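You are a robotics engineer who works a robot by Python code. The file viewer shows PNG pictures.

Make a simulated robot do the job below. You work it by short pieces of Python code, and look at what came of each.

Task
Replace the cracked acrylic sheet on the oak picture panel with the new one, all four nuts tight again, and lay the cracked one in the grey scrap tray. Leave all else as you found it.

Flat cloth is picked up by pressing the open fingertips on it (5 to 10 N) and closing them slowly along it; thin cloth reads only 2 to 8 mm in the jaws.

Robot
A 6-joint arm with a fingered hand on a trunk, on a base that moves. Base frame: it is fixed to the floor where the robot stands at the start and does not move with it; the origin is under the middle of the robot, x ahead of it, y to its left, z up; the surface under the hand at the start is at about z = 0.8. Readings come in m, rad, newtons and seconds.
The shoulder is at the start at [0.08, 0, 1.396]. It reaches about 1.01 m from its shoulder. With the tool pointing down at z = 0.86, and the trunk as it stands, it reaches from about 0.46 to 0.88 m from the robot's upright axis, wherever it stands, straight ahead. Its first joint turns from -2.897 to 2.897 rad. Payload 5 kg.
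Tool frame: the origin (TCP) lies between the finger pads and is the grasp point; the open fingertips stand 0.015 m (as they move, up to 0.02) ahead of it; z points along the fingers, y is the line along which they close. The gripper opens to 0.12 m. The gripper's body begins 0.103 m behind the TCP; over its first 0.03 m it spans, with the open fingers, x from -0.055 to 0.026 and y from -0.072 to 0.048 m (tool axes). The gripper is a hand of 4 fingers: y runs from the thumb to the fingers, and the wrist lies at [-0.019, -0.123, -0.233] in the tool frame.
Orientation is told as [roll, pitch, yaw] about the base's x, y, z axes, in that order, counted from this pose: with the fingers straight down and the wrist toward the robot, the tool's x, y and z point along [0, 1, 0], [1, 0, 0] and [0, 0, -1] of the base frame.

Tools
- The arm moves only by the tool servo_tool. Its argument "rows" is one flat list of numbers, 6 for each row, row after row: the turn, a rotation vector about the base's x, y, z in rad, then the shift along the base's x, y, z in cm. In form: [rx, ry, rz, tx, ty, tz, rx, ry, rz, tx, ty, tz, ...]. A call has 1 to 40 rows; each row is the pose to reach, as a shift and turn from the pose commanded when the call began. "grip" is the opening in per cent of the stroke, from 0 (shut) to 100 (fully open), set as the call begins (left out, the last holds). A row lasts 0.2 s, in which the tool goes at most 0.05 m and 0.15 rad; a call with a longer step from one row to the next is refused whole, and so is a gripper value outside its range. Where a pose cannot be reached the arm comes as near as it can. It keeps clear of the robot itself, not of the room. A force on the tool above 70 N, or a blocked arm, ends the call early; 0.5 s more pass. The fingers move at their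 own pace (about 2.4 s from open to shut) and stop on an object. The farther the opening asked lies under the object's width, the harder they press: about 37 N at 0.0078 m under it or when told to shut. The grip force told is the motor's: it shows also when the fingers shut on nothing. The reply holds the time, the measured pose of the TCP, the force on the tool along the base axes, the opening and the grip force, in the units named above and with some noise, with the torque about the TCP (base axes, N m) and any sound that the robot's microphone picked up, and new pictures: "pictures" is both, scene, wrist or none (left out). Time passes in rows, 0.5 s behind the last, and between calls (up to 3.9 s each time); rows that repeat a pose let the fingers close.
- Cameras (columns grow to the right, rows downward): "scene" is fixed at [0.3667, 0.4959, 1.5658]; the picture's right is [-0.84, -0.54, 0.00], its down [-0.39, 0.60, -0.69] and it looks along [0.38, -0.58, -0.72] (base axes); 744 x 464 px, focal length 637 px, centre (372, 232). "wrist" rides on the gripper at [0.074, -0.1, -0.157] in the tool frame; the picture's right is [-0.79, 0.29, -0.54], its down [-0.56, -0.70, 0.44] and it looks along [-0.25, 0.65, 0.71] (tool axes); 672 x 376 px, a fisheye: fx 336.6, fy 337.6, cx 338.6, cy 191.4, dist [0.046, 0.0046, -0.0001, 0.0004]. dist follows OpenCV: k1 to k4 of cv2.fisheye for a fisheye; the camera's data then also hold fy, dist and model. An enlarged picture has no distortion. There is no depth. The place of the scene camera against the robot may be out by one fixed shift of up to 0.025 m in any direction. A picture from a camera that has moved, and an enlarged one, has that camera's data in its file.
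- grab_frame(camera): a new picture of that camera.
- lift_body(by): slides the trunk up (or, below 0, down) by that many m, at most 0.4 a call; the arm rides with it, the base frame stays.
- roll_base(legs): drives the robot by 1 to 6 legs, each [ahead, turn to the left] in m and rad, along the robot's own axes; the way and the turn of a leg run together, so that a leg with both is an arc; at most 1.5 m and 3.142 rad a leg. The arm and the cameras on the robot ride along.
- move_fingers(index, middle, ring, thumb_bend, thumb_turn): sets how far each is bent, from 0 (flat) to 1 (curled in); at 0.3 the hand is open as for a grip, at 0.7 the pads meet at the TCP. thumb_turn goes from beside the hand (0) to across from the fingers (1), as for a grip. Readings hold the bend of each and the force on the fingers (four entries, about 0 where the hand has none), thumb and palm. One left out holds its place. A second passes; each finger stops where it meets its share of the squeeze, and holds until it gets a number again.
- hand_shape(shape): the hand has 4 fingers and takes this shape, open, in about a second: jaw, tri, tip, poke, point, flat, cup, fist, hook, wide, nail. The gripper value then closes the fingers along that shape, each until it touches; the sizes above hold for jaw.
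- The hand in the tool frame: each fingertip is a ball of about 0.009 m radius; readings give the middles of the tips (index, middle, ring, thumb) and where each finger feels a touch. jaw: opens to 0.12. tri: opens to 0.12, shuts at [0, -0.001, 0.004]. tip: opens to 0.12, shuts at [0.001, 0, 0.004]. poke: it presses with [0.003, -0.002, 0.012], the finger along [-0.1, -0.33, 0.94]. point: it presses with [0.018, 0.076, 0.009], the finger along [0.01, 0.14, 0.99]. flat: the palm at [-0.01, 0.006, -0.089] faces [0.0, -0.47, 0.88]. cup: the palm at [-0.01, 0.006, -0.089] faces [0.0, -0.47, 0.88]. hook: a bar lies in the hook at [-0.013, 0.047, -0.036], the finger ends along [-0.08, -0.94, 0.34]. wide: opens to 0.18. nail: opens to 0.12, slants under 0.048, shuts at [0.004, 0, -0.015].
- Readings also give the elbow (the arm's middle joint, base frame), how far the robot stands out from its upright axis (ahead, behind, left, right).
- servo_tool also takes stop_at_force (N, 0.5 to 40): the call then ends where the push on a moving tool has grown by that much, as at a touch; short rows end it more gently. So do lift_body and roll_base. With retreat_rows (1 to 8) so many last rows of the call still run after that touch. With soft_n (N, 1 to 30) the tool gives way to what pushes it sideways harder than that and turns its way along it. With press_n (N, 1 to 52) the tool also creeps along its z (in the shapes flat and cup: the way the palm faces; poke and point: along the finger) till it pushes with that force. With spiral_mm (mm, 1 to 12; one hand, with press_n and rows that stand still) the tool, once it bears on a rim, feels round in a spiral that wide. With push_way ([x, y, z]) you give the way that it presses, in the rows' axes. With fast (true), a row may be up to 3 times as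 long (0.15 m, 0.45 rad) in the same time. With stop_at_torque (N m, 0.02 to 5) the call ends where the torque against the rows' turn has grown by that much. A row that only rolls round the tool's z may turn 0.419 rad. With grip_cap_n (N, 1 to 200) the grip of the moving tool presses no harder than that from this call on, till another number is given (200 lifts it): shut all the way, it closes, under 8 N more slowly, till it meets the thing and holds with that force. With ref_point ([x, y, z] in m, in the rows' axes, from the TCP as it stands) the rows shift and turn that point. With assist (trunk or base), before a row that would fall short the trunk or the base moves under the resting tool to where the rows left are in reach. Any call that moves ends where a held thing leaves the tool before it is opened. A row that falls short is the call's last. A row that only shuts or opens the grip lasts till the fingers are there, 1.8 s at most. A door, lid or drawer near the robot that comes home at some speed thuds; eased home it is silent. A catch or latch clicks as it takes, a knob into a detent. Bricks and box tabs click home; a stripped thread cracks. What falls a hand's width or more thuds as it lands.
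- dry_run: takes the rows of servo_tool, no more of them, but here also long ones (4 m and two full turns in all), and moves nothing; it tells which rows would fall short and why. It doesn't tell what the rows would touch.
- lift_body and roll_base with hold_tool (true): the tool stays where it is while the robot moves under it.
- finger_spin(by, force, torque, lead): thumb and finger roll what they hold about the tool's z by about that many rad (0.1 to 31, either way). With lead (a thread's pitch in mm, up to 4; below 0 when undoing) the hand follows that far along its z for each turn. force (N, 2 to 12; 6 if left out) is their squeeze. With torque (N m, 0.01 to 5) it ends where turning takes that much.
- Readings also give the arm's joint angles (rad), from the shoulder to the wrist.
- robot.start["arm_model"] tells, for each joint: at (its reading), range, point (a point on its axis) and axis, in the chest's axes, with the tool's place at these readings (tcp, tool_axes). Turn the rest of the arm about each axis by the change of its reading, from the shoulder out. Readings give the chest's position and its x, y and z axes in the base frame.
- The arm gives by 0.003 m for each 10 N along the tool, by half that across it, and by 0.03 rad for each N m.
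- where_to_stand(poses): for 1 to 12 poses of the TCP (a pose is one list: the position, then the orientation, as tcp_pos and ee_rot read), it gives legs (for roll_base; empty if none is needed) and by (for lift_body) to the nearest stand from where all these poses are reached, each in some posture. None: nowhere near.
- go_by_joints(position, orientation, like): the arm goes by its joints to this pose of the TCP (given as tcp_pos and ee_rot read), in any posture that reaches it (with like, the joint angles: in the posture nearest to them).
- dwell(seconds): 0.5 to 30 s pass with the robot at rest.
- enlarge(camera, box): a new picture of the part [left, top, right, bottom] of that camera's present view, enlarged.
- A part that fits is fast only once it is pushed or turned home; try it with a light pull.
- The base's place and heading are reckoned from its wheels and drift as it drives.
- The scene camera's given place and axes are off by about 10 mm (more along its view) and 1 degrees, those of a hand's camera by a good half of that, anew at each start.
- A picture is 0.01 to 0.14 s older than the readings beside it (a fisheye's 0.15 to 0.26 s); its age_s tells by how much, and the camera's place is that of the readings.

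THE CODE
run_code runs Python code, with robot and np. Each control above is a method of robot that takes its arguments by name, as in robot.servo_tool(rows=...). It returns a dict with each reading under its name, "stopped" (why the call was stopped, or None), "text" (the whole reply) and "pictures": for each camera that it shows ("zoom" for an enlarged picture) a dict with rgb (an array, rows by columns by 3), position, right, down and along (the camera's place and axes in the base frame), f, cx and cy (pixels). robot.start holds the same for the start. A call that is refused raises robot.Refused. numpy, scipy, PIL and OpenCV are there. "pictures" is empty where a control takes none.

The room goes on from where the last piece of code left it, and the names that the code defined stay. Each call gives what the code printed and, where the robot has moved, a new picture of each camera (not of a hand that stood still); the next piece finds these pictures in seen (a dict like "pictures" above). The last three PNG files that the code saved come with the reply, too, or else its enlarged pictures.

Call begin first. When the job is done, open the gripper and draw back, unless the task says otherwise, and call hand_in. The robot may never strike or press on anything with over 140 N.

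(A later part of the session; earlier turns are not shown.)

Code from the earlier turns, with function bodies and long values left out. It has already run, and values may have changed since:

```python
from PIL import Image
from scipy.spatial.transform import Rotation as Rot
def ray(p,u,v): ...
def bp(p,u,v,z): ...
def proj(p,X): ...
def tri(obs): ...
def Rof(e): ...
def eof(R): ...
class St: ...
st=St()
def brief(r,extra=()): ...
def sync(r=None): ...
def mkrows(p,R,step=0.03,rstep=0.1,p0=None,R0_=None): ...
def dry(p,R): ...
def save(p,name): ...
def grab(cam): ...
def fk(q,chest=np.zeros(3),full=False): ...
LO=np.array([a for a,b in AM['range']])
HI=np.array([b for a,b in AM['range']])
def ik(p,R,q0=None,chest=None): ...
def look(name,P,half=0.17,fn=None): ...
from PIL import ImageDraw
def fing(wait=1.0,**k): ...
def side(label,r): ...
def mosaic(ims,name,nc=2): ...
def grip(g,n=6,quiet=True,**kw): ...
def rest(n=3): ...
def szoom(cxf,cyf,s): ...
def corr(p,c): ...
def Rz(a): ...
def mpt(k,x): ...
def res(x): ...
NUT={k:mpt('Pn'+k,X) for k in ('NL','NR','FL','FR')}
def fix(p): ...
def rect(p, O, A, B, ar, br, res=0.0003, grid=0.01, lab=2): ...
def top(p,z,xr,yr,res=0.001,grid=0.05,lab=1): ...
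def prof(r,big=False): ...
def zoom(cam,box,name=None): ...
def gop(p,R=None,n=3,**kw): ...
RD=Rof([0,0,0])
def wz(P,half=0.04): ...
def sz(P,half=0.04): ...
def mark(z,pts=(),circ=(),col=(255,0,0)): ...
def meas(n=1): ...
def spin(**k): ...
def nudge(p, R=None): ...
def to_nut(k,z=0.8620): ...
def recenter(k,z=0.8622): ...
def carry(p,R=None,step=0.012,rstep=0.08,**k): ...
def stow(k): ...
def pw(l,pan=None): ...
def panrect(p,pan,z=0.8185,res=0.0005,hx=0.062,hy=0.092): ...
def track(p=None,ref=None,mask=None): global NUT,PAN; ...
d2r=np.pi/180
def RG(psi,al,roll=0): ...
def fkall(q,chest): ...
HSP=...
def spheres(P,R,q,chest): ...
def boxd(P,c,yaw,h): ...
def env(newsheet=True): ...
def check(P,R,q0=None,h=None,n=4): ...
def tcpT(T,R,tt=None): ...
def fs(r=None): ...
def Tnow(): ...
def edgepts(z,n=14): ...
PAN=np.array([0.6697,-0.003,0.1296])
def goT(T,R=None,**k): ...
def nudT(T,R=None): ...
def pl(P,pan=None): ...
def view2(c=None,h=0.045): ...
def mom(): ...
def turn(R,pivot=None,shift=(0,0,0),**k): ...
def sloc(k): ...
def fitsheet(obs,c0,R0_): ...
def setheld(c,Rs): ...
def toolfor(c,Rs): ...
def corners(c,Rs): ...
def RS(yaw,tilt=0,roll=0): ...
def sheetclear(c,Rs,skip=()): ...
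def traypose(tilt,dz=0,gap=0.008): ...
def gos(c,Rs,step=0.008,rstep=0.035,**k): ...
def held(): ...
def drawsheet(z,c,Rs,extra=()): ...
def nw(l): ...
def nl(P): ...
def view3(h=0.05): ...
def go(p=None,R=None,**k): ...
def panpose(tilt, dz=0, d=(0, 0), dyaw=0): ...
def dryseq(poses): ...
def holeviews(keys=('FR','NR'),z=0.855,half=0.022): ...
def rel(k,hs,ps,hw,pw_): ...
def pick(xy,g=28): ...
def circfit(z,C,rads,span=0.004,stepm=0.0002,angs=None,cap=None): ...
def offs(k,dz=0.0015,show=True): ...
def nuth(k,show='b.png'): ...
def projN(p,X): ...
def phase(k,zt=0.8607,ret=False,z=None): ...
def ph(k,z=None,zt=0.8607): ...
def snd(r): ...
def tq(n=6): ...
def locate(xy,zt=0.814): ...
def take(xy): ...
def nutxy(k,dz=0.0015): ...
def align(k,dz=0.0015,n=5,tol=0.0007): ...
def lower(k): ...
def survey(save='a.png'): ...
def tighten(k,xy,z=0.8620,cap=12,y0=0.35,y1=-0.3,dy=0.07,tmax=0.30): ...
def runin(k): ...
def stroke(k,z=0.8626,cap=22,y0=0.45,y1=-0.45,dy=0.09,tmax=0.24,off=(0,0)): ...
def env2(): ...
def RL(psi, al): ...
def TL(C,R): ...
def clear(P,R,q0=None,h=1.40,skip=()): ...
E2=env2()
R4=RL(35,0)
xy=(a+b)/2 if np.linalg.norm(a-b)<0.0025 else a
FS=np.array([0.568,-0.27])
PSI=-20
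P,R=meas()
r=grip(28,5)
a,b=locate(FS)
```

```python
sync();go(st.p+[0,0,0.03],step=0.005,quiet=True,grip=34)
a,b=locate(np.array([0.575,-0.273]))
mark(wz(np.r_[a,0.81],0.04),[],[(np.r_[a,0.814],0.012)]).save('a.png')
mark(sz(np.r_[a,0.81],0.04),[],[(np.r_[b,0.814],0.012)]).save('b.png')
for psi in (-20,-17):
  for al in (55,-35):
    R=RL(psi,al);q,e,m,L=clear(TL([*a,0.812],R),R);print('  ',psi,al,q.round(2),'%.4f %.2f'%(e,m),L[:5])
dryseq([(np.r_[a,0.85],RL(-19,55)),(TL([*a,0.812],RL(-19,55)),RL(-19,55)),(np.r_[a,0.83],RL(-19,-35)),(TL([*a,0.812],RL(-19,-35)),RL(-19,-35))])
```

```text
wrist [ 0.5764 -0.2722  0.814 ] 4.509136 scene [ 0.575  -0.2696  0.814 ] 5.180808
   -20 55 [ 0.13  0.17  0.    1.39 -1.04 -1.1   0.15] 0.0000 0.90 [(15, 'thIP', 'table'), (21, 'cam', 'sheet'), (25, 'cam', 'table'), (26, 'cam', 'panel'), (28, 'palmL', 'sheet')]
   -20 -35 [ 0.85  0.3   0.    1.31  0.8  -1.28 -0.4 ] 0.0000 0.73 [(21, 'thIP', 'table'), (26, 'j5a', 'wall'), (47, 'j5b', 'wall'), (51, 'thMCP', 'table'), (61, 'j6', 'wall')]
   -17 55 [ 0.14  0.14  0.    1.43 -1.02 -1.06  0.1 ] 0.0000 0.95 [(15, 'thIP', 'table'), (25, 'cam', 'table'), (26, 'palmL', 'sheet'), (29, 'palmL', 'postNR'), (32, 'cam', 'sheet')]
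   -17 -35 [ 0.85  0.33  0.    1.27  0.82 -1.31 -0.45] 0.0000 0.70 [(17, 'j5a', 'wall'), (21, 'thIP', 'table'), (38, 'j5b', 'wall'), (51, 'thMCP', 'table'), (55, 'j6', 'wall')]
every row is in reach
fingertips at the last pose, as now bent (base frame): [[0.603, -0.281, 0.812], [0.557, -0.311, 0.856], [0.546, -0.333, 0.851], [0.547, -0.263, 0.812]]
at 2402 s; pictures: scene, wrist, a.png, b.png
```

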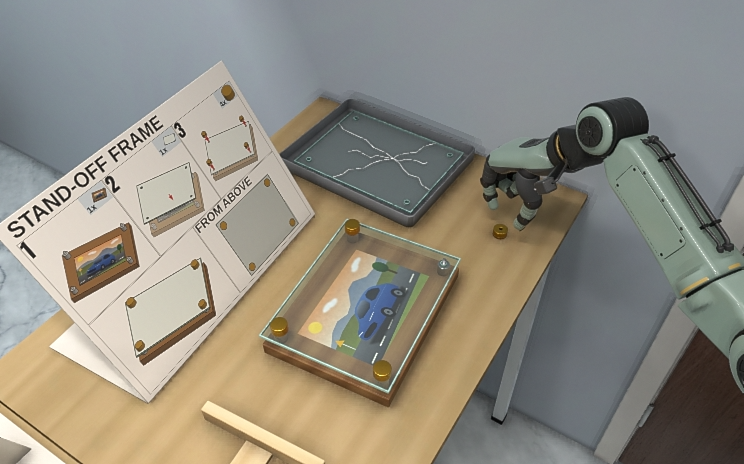

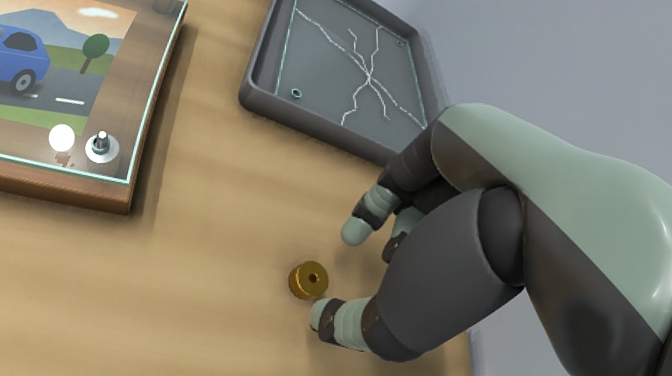

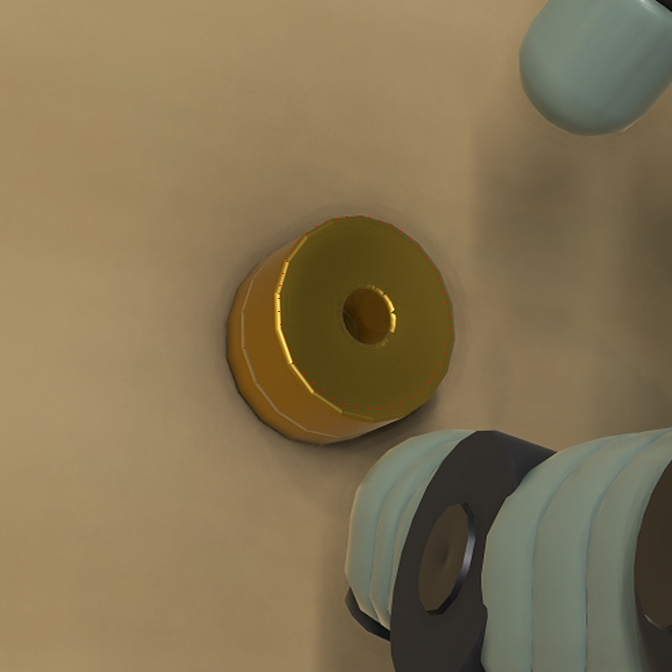

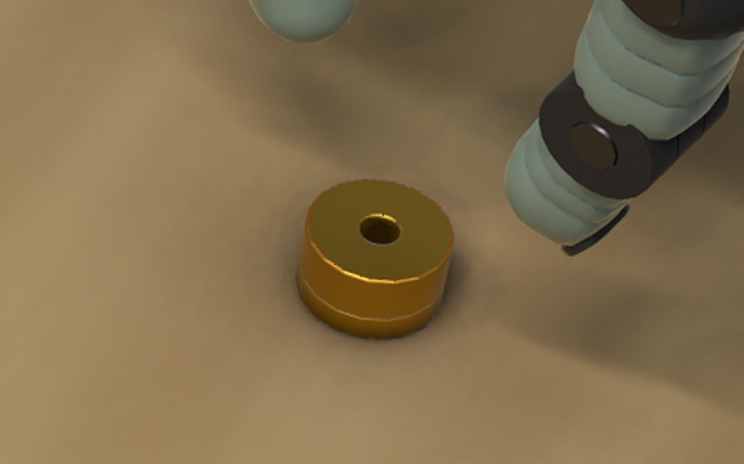

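```python
C=np.array([0.5753,-0.2703]);PSI=-19;RA=RL(PSI,55);RB=RL(PSI,-35)
go(TL([*C,0.87],RL(PSI,0)),RL(PSI,0),quiet=True)
go(TL([*C,0.87],RA),RA,rstep=0.1,quiet=True)
go(TL([*C,0.835],RA),RA,step=0.004,stop_at_force=3,quiet=True)
P,R=meas();print(P,st.mF,eof(R),eof(RA),st.tips)
mark(wz(np.r_[C,0.82],0.05),[],[(np.r_[C,0.814],0.012)]).save('a.png')
mark(sz([0.56,-0.18,0.84],0.13),[],[(np.r_[C,0.814],0.012)]).save('b.png')
```

```text
[ 0.5743 -0.2674  0.8373] [0.19 0.15 0.19] [-0.96  -0.004 -0.33 ] [-0.9599  0.     -0.3316] [[-0.0001  0.0285  0.0045]
 [-0.0105 -0.0052 -0.0557]
 [-0.0333 -0.0086 -0.0664]
 [ 0.0006 -0.0293  0.0041]]
at 2408 s; pictures: scene, wrist, a.png, b.png
```

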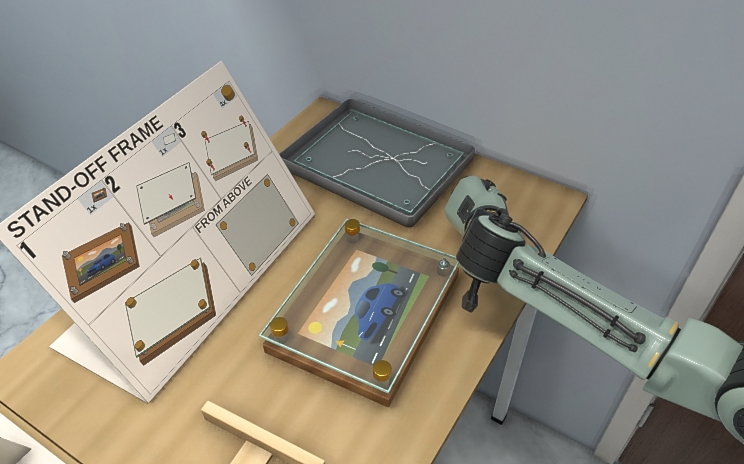

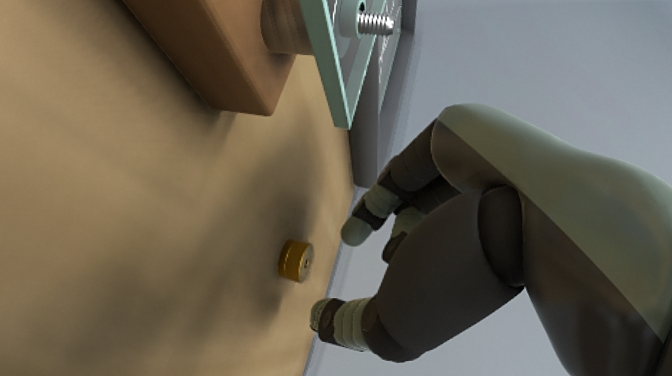

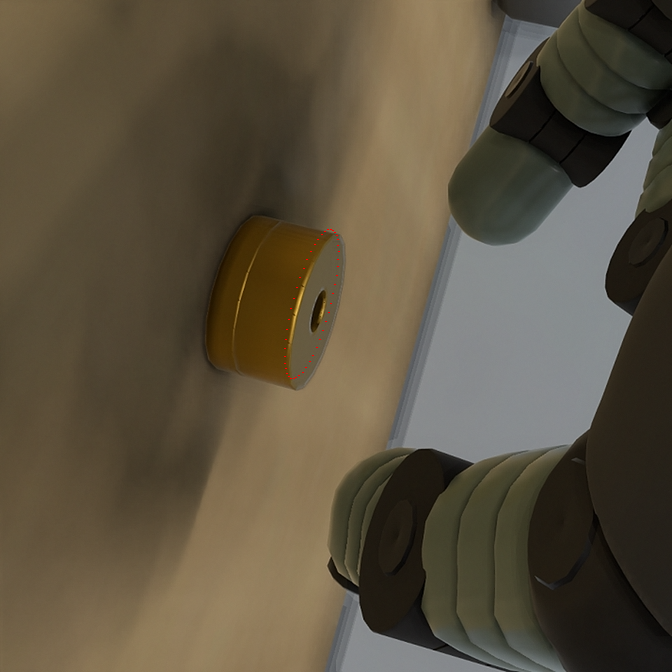

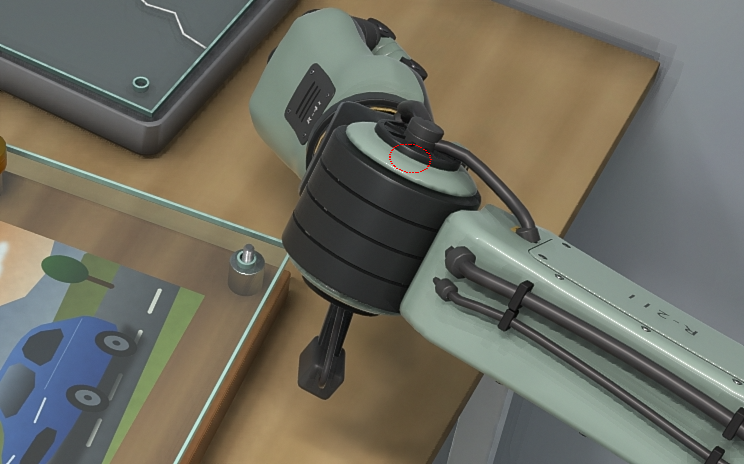

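```python
go(TL([*C,0.822],RA),RA,step=0.004,stop_at_force=3,quiet=True,grip=30)
nudge(TL([*C,0.820],RA),RA)
r=go(TL([*C,0.806],RA),step=0.002,stop_at_force=1.5,extra=('touch',))
P,R=meas();print(P,st.mF,'pinch centre',P+R@np.array([0,0,0.004]),C);st.p,st.R=P,R
mark(wz(np.r_[C,0.812],0.04),[P+R@np.array([0,0,0.004])],[(np.r_[C,0.814],0.012)]).save('a.png')
```

```text
t 2412.5 stop stopped in row 7: the force on the tool changed by as much as was asked; the commanded pose now lies on the row's line, as far along as the tool got pos [0.5759, -0.2659, 0.8134] rot [-0.96, -0.004, -0.33] F [0.4, -0.7, -0.4] T [0.01, 0.03, 0.0] w 0.0373 g 0.1 ff [0.1, 0.0, 0.0, 0.0, 0.7, 0.1]
   | touch: [-, -, -, [0.004, -0.0322, 0.0156]]
   | joints allow a turn about the tool's z of: [1.047, -2.094]
   | stopped in row 7: the force on the tool changed by as much as was asked; the commanded pose now lies on the row's line, as far along as the tool got
[ 0.576  -0.266   0.8135] [0.42 0.17 0.65] pinch centre [ 0.5749 -0.2691  0.8112] [ 0.5753 -0.2703]
at 2413 s; pictures: scene, wrist, a.png
```

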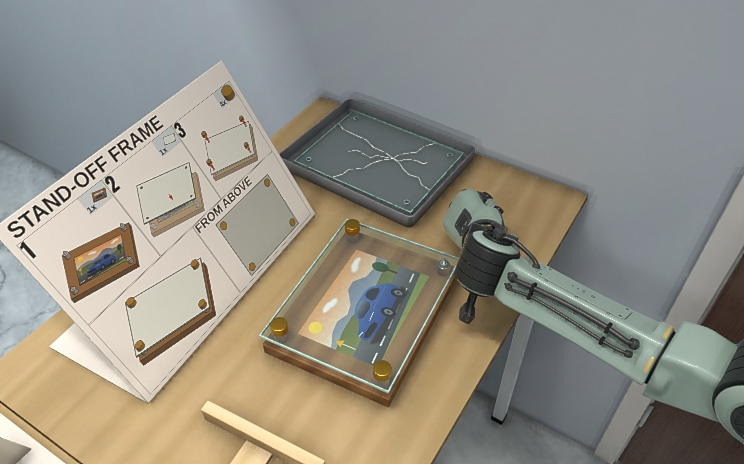

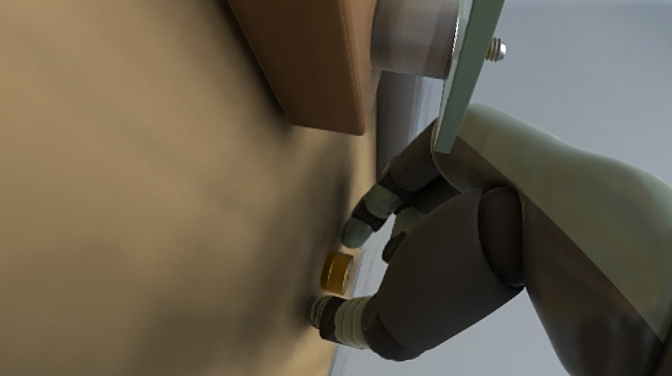

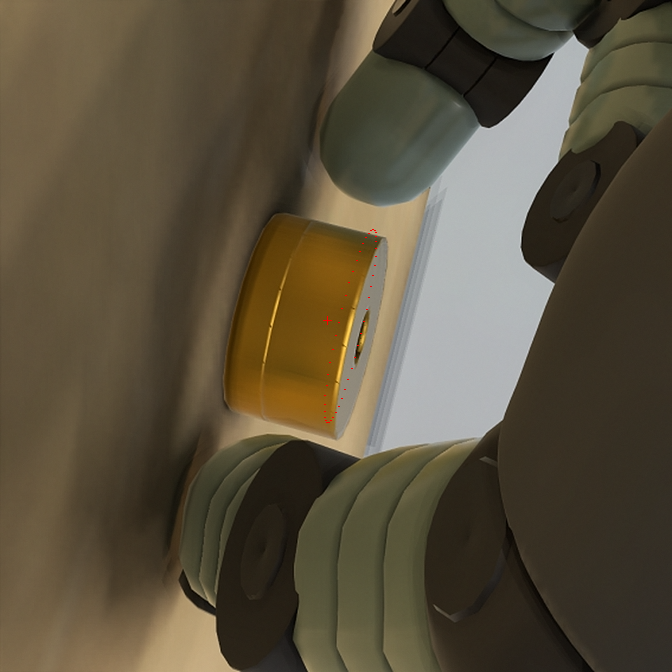

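```python
go(st.p+[-0.0003,-0.0008,0.0002],quiet=True,hold=1)
r=grip(0,10,grip_cap_n=9);snd(r)
P,R=meas();print(P,st.mF,st.last['finger forces'],st.last['width'],st.last['touch'])
carry(st.p+[0,0,0.010],step=0.003)
P,R=meas();print(P,st.mF,st.last['finger forces'],st.last['width'],st.last['touch'],st.tips)
zA=wz(P+R@np.array([0,0,0.004]),0.03);mark(zA,[P+R@np.array([0,0,0.004])]).save('a.png')
```

```text
[ 0.5761 -0.2662  0.8116] [ 0.84 -0.12  2.5 ] [9.5, 0.0, 0.1, 0.0, 7.1, 0.0] 0.0194 [[0.0026, 0.0152, 0.0083], None, None, [-0.0001, -0.0111, 0.0024]]
[ 0.5748 -0.2664  0.8214] [-0.13 -0.08 -0.26] [3.2, 0.1, 0.1, 0.1, 3.2, 0.0] 0.0214 [[0.0015, 0.0127, 0.0045], None, None, [0.0, -0.0112, 0.0036]] [[ 0.0018  0.0202  0.0054]
 [-0.0116 -0.0037 -0.0661]
 [-0.0333 -0.0057 -0.0753]
 [-0.0005 -0.0194  0.0027]]
at 2419 s; pictures: scene, wrist, a.png
```

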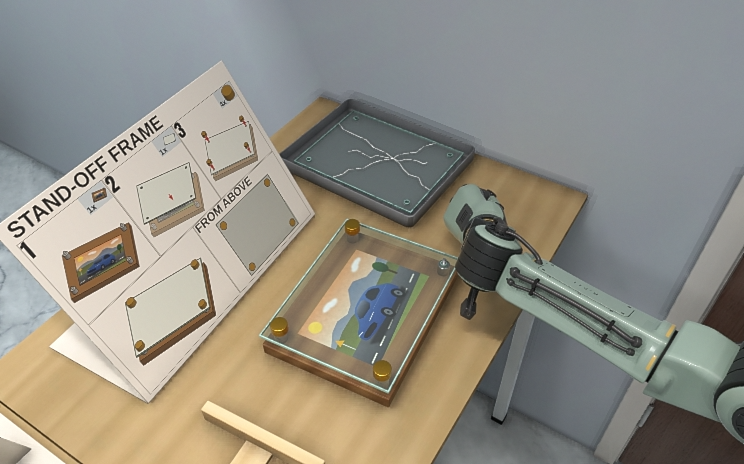

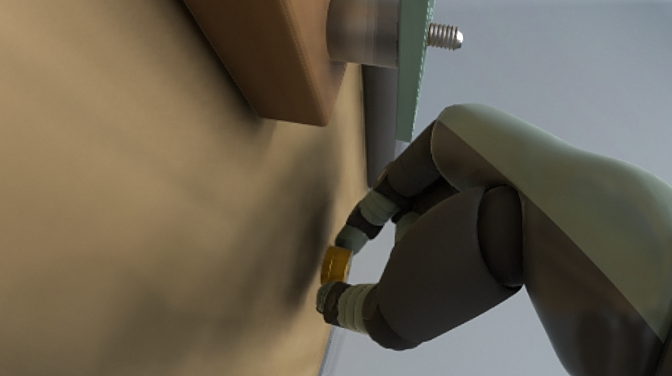

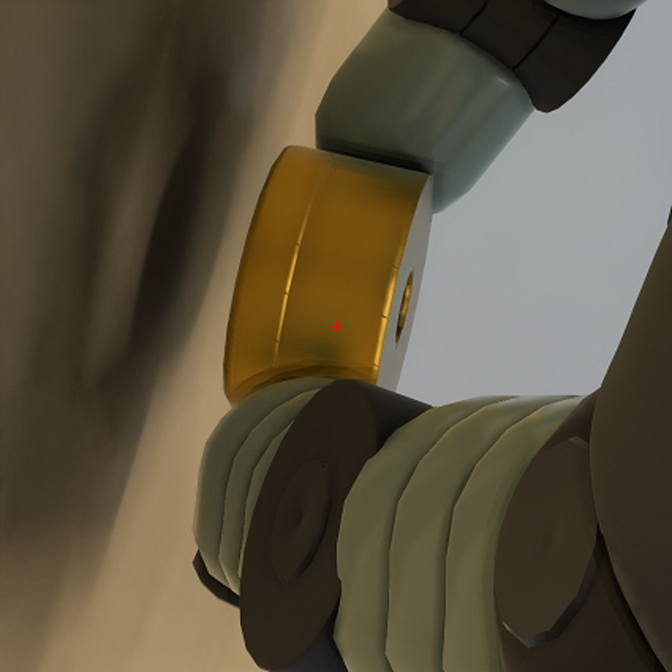

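```python
r=grip(0,8,grip_cap_n=8);snd(r);P,R=meas();print(st.last['finger forces'],st.last['width'],st.last['touch'])
def swing(Cc,a0,a1,n):
    rows=[]
    for al in np.linspace(a0,a1,n+1)[1:]:
        R=RL(PSI,al);P=TL(Cc,R)
        rows+=list(Rot.from_matrix(R@st.R.T).as_rotvec())+list((P-st.p)*100)
    r=robot.servo_tool(rows=[float(x) for x in rows],stop_at_force=6);st.last=r;snd(r)
    if r['stopped']: sync(r);raise RuntimeError(r['stopped'])
    st.p,st.R=P,R
assert st.last['finger forces'][0]>3
swing([*C,0.824],55,10,12)
P,R=meas();print(P,st.mF,st.last['finger forces'],st.last['width'],st.last['touch'])
mark(wz(P+R@np.array([0,0,0.004]),0.03),[P+R@np.array([0,0,0.004])]).save('a.png')
mark(sz(P,0.04),[P+R@np.array([0,0,0.004])]).save('b.png')
```

```text
[3.2, 0.0, 0.0, 0.1, 3.3, 0.0] 0.0212 [[0.0012, 0.0133, 0.0054], None, None, [-0.0008, -0.0111, 0.0025]]
[ 0.5762 -0.2693  0.8259] [ 0.13 -0.08 -0.62] [2.6, 0.0, 0.0, 0.1, 2.8, 0.0] 0.0215 [[0.0012, 0.0114, 0.0046], None, None, [-0.0005, -0.0112, 0.0031]]
at 2424 s; pictures: scene, wrist, a.png, b.png
```

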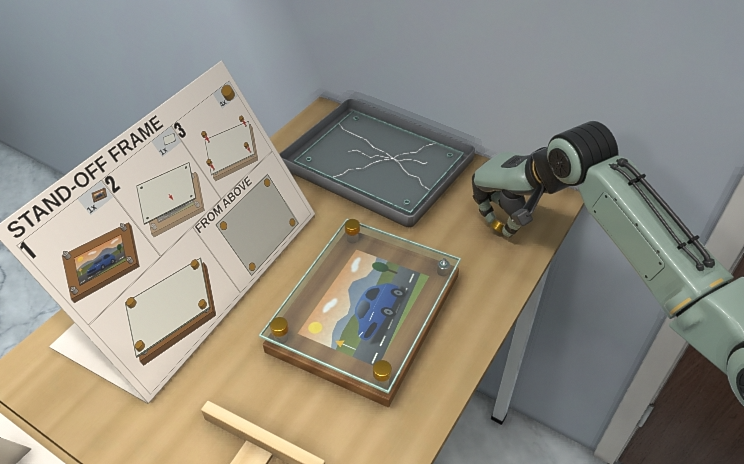

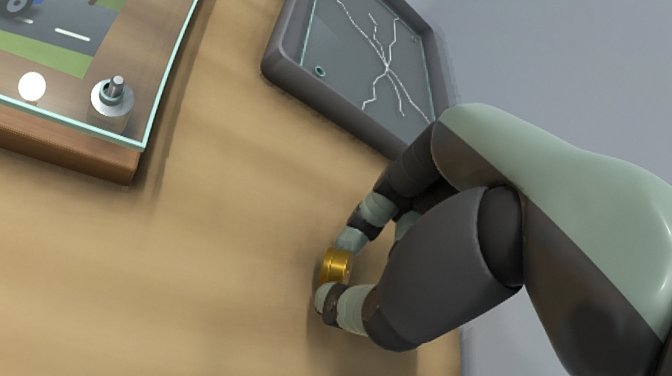

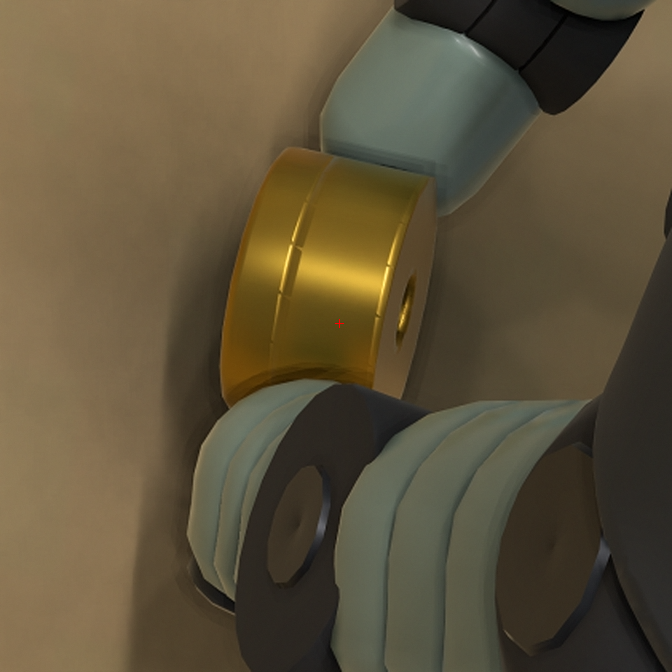

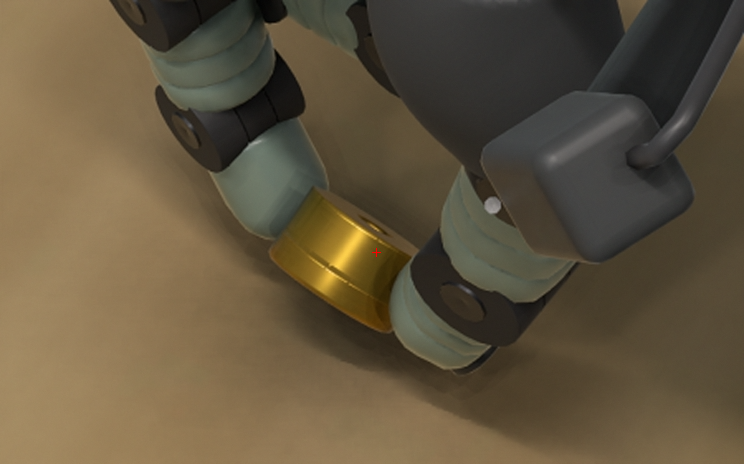

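```python
swing([*C,0.821],10,-35,12)
P,R=meas();print(P,st.mF,st.last['finger forces'],st.last['width'],st.last['touch'])
r=go(st.p+[0,0,-0.012],step=0.002,stop_at_force=1.2,extra=('touch',))
P,R=meas();print(P+R@np.array([0,0,0.004]),st.mF,st.last['finger forces'],st.last['width'],st.last['touch'])
mark(wz(P+R@np.array([0,0,0.004]),0.03),[P+R@np.array([0,0,0.004])]).save('a.png')
mark(sz(P,0.04),[P+R@np.array([0,0,0.004])]).save('b.png')
```

```text
[ 0.5742 -0.2723  0.8222] [ 0.12 -0.15 -0.73] [2.7, 0.0, 0.1, 0.0, 2.6, 0.0] 0.0215 [[0.0008, 0.0116, 0.0043], None, None, [0.0, -0.0118, 0.0022]]
t 2429.6 stop stopped in row 6: the force on the tool changed by as much as was asked; the commanded pose now lies on the row's line, as far along as the tool got pos [0.575, -0.272, 0.8157] rot [0.609, 0.003, -0.326] F [0.1, 0.3, 1.2] T [0.01, 0.0, -0.02] w 0.0213 g 3.7 ff [3.3, 0.1, 0.0, 0.0, 4.1, 0.0]
   | touch: [[0.001, 0.012, 0.0052], -, -, [-0.0008, -0.0127, 0.0052]]
   | joints allow a turn about the tool's z of: [2.443, -0.873]
   | stopped in row 6: the force on the tool changed by as much as was asked; the commanded pose now lies on the row's line, as far along as the tool got
[ 0.5756 -0.2698  0.8125] [0.   0.72 1.06] [3.3, 0.1, 0.0, 0.1, 4.1, 0.0] 0.0214 [[0.0007, 0.0118, 0.0052], None, None, [-0.0006, -0.0134, 0.0053]]
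at 2430 s; pictures: scene, wrist, a.png, b.png
```

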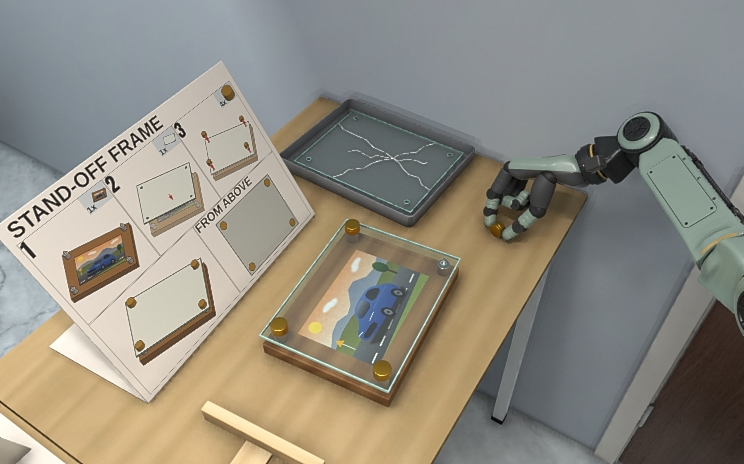

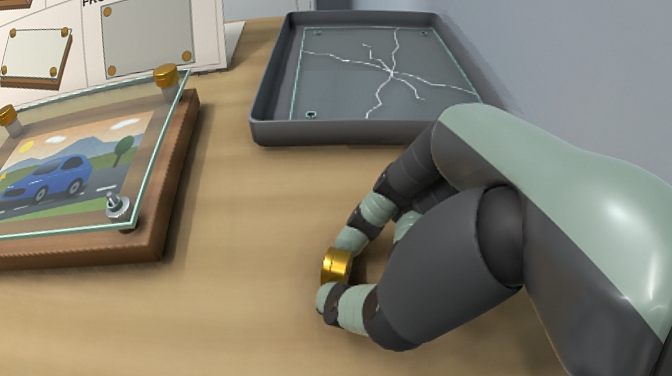

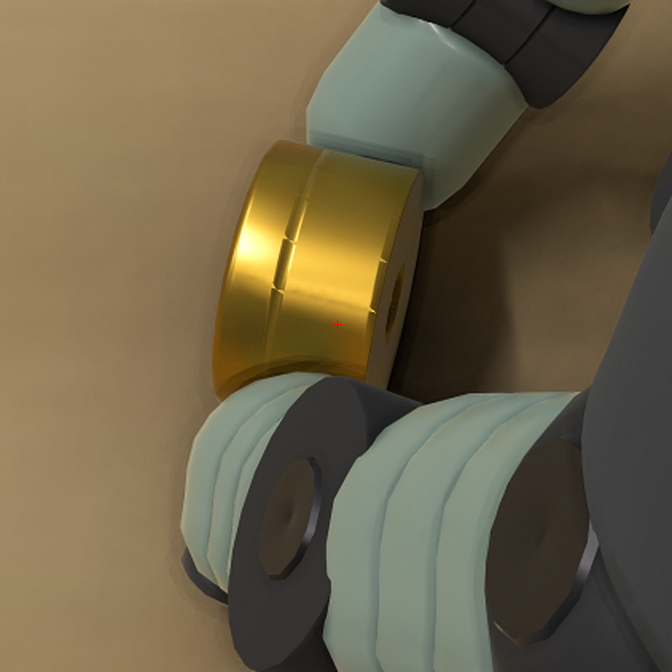

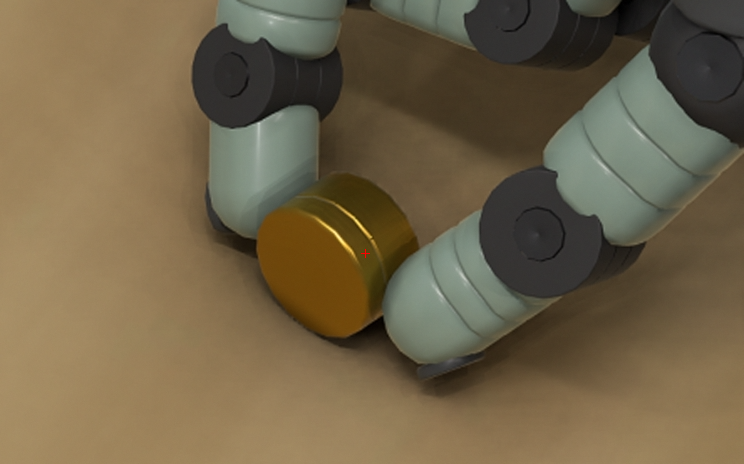

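```python
r=grip(26,8);snd(r);P,R=meas();C0=P+R@np.array([0,0,0.004]);print(C0,st.mF,st.last['finger forces'],st.last['width'],st.last.get('touch'),st.tips)
robot.dwell(seconds=2)
z1=wz(C0,0.03);z2=sz(C0,0.04)
mark(z1,[C0]).save('a.png');mark(z2,[C0]).save('b.png')
```

```text
[ 0.575  -0.2696  0.8122] [ 0.2   0.28 -0.18] [0.1, 0.1, 0.0, 0.0, 0.0, 0.0] 0.0305 None [[ 0.001   0.0241  0.0057]
 [-0.011  -0.003  -0.0645]
 [-0.0323 -0.0059 -0.0746]
 [ 0.     -0.0237  0.0029]]
at 2436 s; pictures: scene, wrist, a.png, b.png
```

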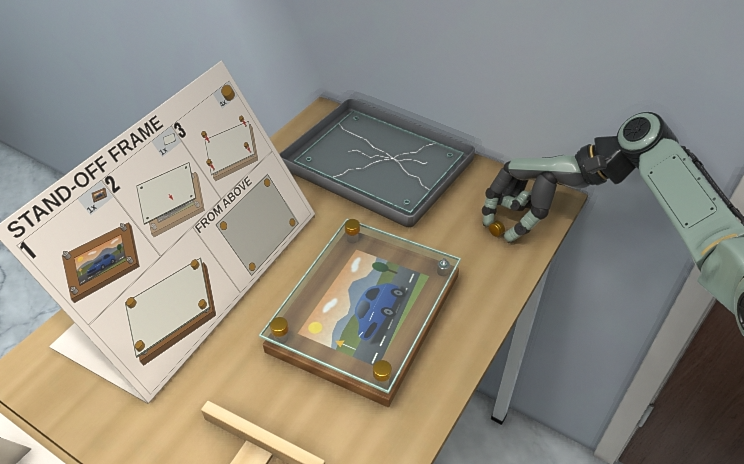

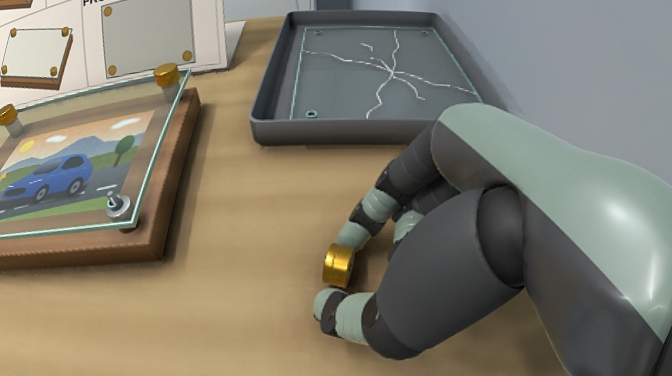

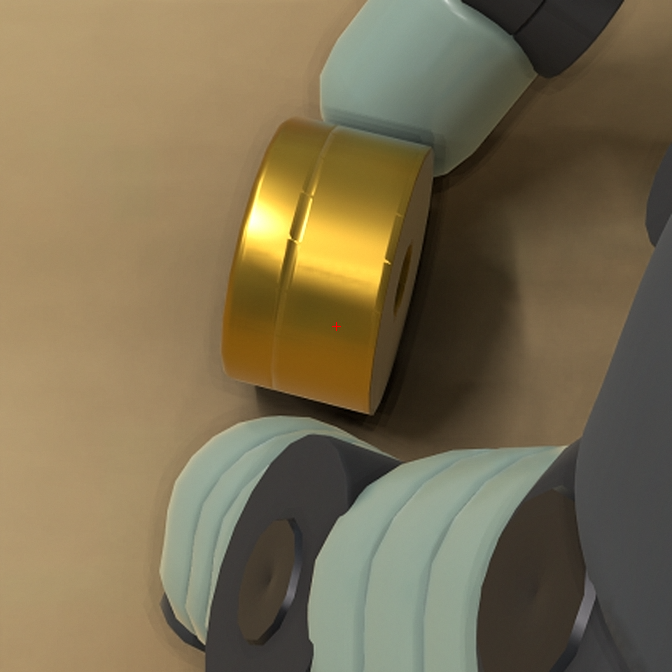

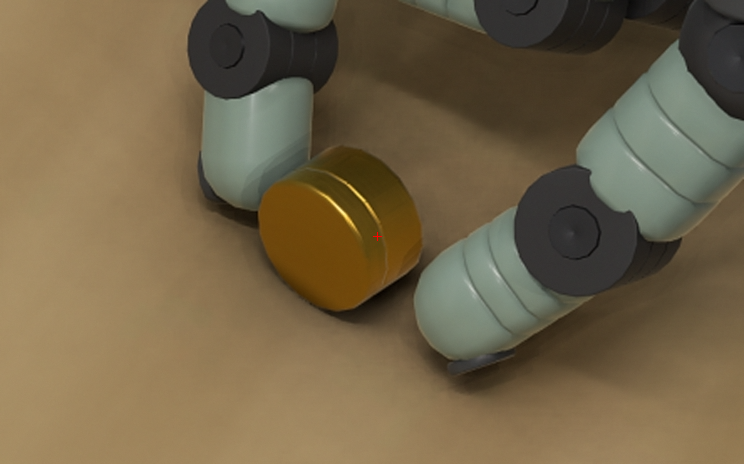

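```python
r=grip(31,6);snd(r)
go(st.p+[0,0,0.003],quiet=True,hold=1)
Cs=np.r_[C0[:2],0.8165]
swing(Cs,-35,0,8)
P,R=meas();print(P+R@np.array([0,0,0.004]),st.mF,st.last['finger forces'],st.last.get('touch'))
z1=wz(C0,0.03);z2=sz(C0,0.04)
yt=RL(PSI,0)[:,1];xt=RL(PSI,0)[:,0]
def wheel(z,Cw,ax=None):
    ax=xt if ax is None else ax
    im=Image.fromarray(z['rgb']);d=ImageDraw.Draw(im);q=fix(z);t=np.cross(ax,[0,0,1])
    for s in (-0.007,0.007):
        for a in np.linspace(0,2*np.pi,48):
            u=proj(q,Cw+s*ax+0.012*(np.cos(a)*t+np.sin(a)*np.array([0,0,1])))-0.5;d.point([u[0],u[1]],fill=(255,0,0));d.point([u[0]+1,u[1]],fill=(255,0,0))
    return im
Cw=np.r_[C0[:2],0.812]+0.003*yt+0.001*xt
wheel(z1,Cw).save('a.png');wheel(z2,Cw).save('b.png')
```

```text
[ 0.5745 -0.2698  0.8174] [0.18 0.02 0.26] [0.0, 0.0, 0.0, 0.0, 0.0, 0.0] None
at 2441 s; pictures: scene, wrist, a.png, b.png
```

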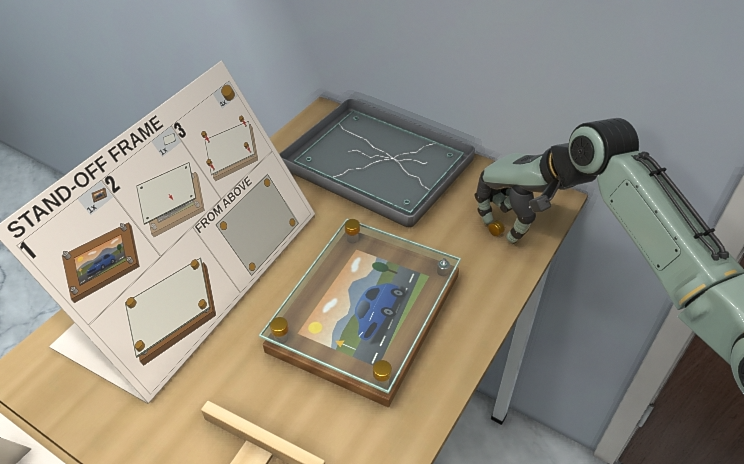

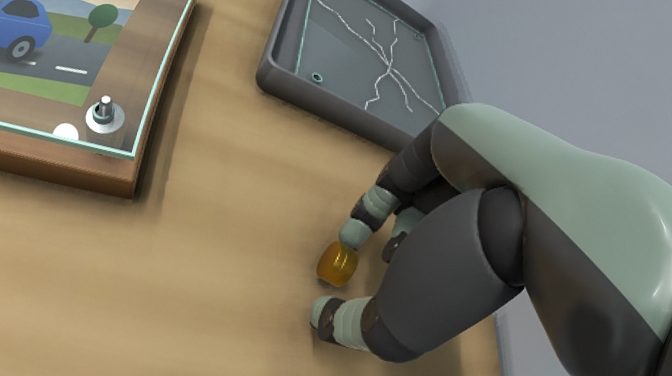

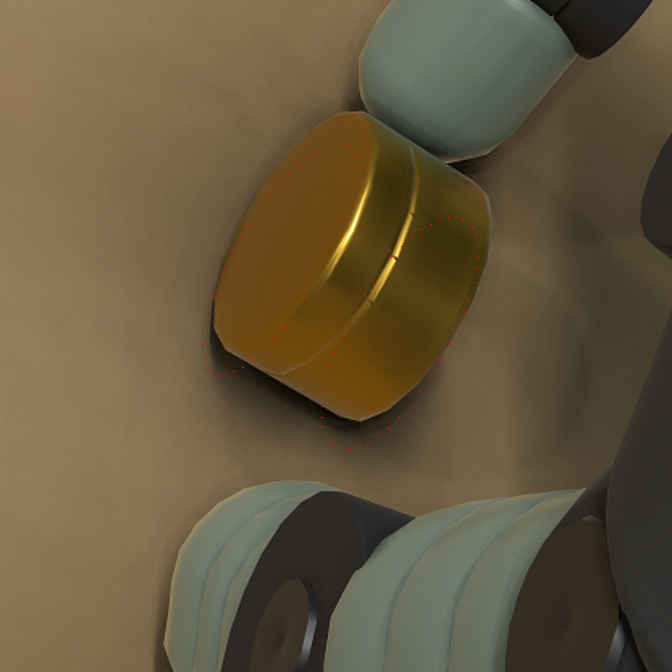

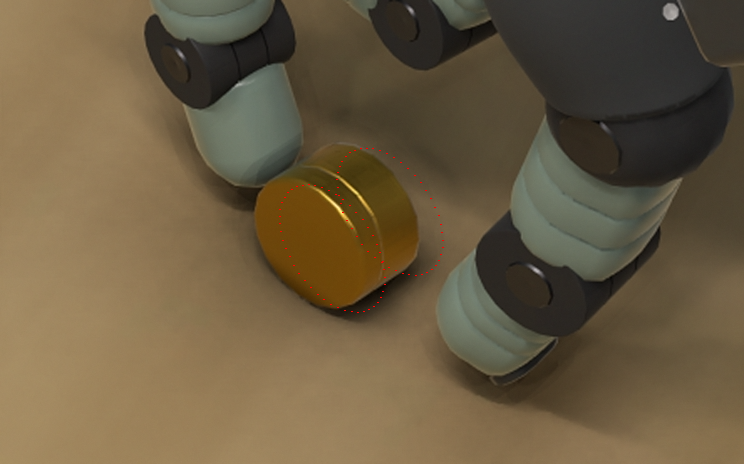

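```python
Cw=np.r_[C0[:2],0.812]+0.0063*yt+0.001*xt
Cg=Cw+0.0015*xt
go(TL([*Cg[:2],0.8165],st.R),step=0.003,quiet=True)
swing([*Cg[:2],0.8165],0,55,14)
P,R=meas();print(P+R@np.array([0,0,0.004]),Cg,st.mF,st.last['finger forces'],st.last.get('touch'))
nudge(TL([*Cg[:2],0.8132],RA),RA)
P,R=meas();Cp=P+R@np.array([0,0,0.004]);print(Cp,Cg,st.mF,st.last['finger forces'],st.last.get('touch'))
z1=wz(Cw,0.035);im=wheel(z1,Cw);d=ImageDraw.Draw(im)
for t in (st.tips[0],st.tips[3],(st.tips[0]+st.tips[3])/2):
    u=proj(fix(z1),P+R@t);d.ellipse([u[0]-3,u[1]-3,u[0]+3,u[1]+3],outline=(0,255,255))
im.save('a.png')
```

```text
[ 0.5819 -0.27    0.8161] [ 0.5818 -0.2693  0.812 ] [-0.25  0.44 -0.2 ] [0.1, 0.1, 0.0, 0.0, 0.1, 0.0] None
[ 0.5816 -0.2696  0.8137] [ 0.5818 -0.2693  0.812 ] [-0.02 -0.05  0.04] [0.0, 0.0, 0.0, 0.0, 0.0, 0.1] None
at 2447 s; pictures: scene, wrist, a.png
```

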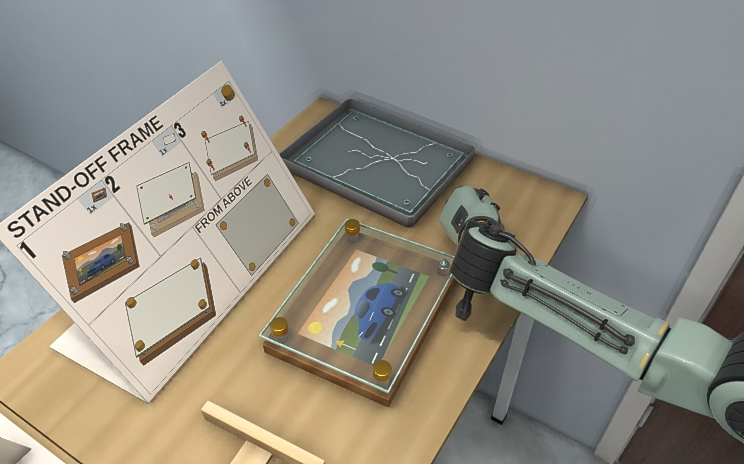

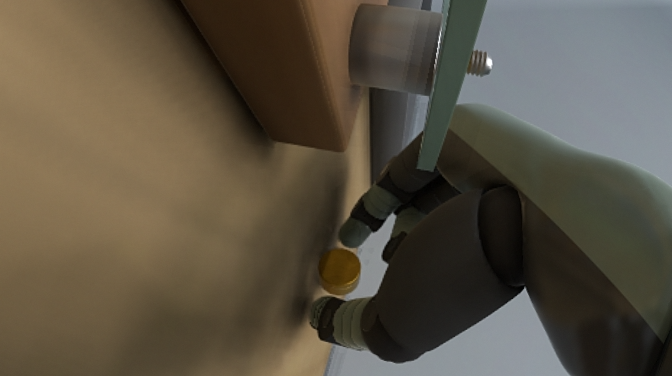

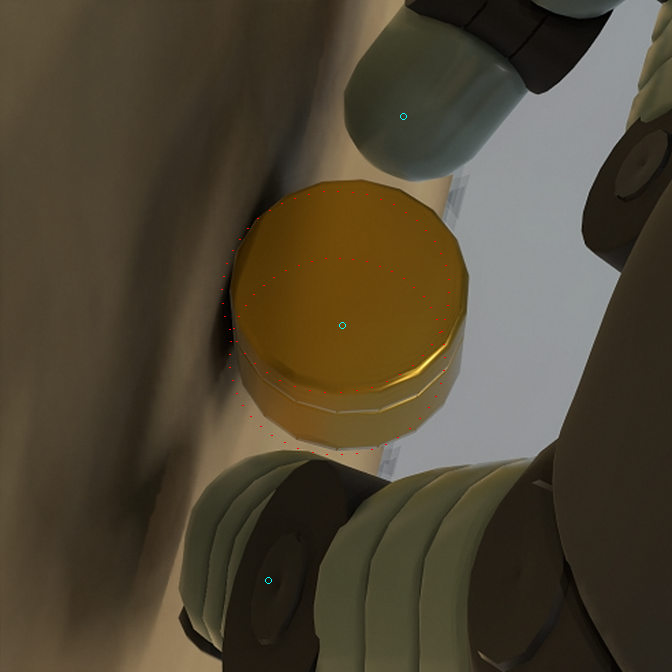

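```python
r=grip(0,10,grip_cap_n=8);snd(r)
P,R=meas();print(P,st.mF,st.last['finger forces'],st.last['width'],st.last['touch'])
carry(st.p+[0,0,0.009],step=0.003)
P,R=meas();print(P,st.mF,st.last['finger forces'],st.last['width'],st.last['touch'])
assert st.last['finger forces'][0]>2 and st.last['width']>0.017
mark(wz(P+R@np.array([0,0,0.004]),0.03),[P+R@np.array([0,0,0.004])]).save('a.png')
swing([*Cg[:2],0.823],55,10,12)
P,R=meas();print(P,st.mF,st.last['finger forces'],st.last['width'],st.last['touch'])
mark(wz(P+R@np.array([0,0,0.004]),0.03),[P+R@np.array([0,0,0.004])]).save('b.png')
mark(sz(P,0.04),[P+R@np.array([0,0,0.004])]).save('c.png')
```

```text
[ 0.5826 -0.2665  0.8161] [-0.4  -0.19  0.51] [7.7, 0.0, 0.0, 0.0, 7.8, 0.1] 0.0174 [[0.0013, 0.0103, 0.0034], None, None, [0.0022, -0.0152, 0.0026]]
[ 0.5814 -0.2668  0.8238] [ 0.1   0.   -0.45] [7.8, 0.0, 0.0, 0.1, 7.7, 0.0] 0.0174 [[0.0012, 0.0096, 0.0034], None, None, [0.0012, -0.0146, 0.0026]]
[ 0.582  -0.2683  0.8285] [ 0.24 -0.02 -0.4 ] [8.2, 0.1, 0.0, 0.1, 8.0, 0.0] 0.0164 [[0.0008, 0.0112, 0.0041], None, None, [0.002, -0.0147, 0.0025]]
at 2456 s; pictures: scene, wrist, a.png, b.png, c.png
```

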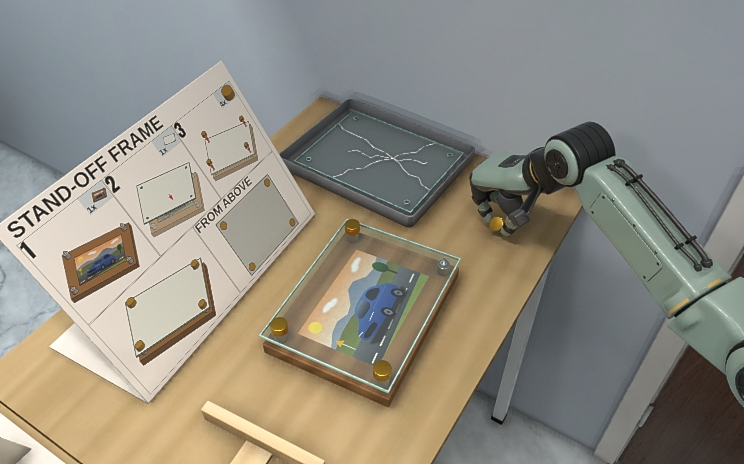

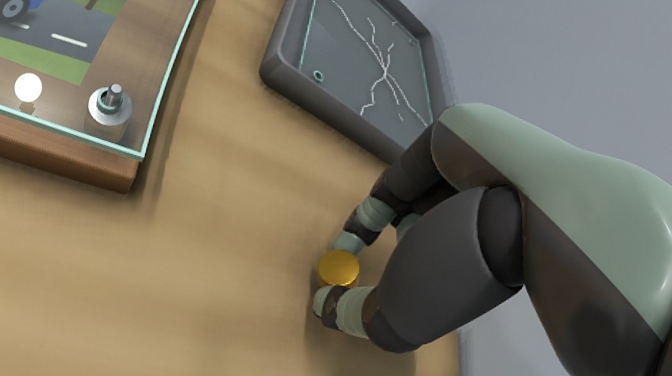

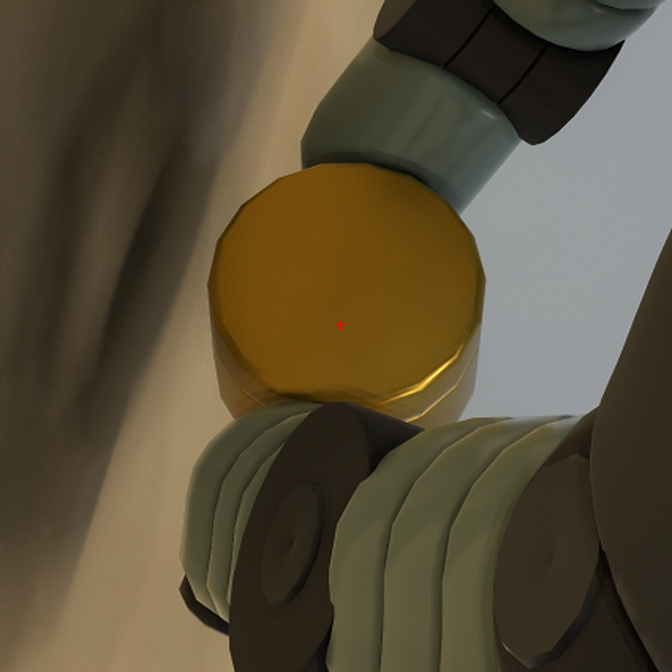

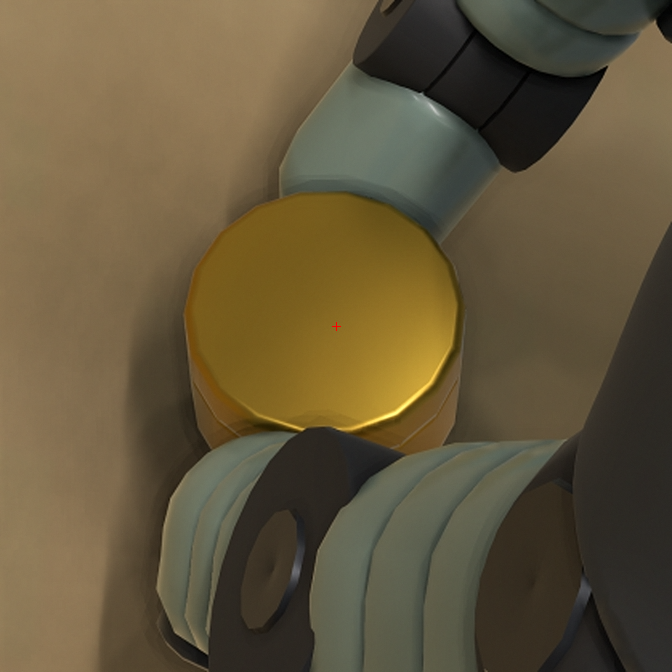

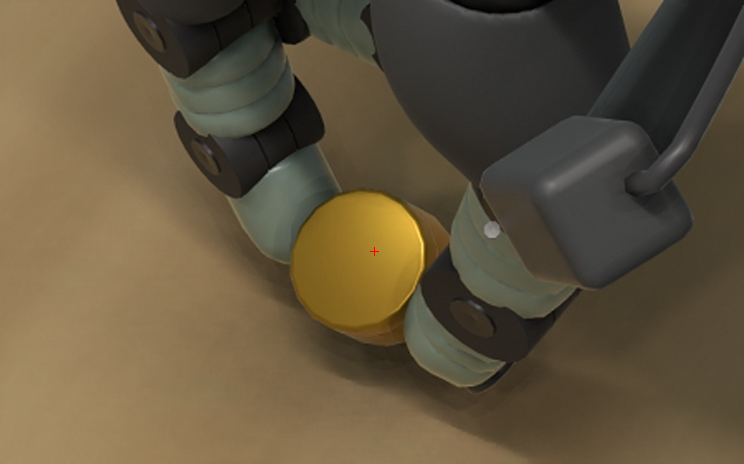

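```python
swing([*Cg[:2],0.821],10,-35,12)
P,R=meas();print(P,st.mF,st.last['finger forces'],st.last['width'],st.last['touch'])
r=go(st.p+[0,0,-0.012],step=0.002,stop_at_force=1.2,quiet=True)
P,R=meas();print(P+R@np.array([0,0,0.004]),st.mF,st.last['finger forces'],st.last['width'],st.last['touch'])
mark(wz(P+R@np.array([0,0,0.004]),0.03),[P+R@np.array([0,0,0.004])]).save('a.png')
mark(sz(P,0.04),[P+R@np.array([0,0,0.004])]).save('b.png')
```

```text
[ 0.5807 -0.2721  0.8247] [ 0.04  0.23 -0.64] [8.2, 0.0, 0.0, 0.0, 8.2, 0.0] 0.0169 [[0.0017, 0.0105, 0.0038], None, None, [0.0016, -0.0142, 0.0027]]
t 2461.5 stop stopped in row 7: the force on the tool changed by as much as was asked; the commanded pose now lies on the row's line, as far along as the tool got pos [0.5807, -0.2734, 0.8149] rot [0.608, -0.004, -0.332] F [-0.3, 0.6, 1.0] T [0.04, 0.01, 0.0] w 0.0167 g 8.1 ff [8.4, 0.0, 0.1, 0.0, 8.9, 0.0]
   | touch: [[0.0014, 0.0092, 0.0042], -, -, [0.0021, -0.0151, 0.0034]]
   | joints allow a turn about the tool's z of: [2.443, -0.873]
   | stopped in row 7: the force on the tool changed by as much as was asked; the commanded pose now lies on the row's line, as far along as the tool got
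[ 0.5813 -0.2694  0.8128] [-0.11 -0.26  0.32] [8.4, 0.0, 0.0, 0.0, 9.5, 0.0] 0.0167 [[0.0002, 0.0096, 0.0036], None, None, [0.0008, -0.0153, 0.0037]]
at 2462 s; pictures: scene, wrist, a.png, b.png
```

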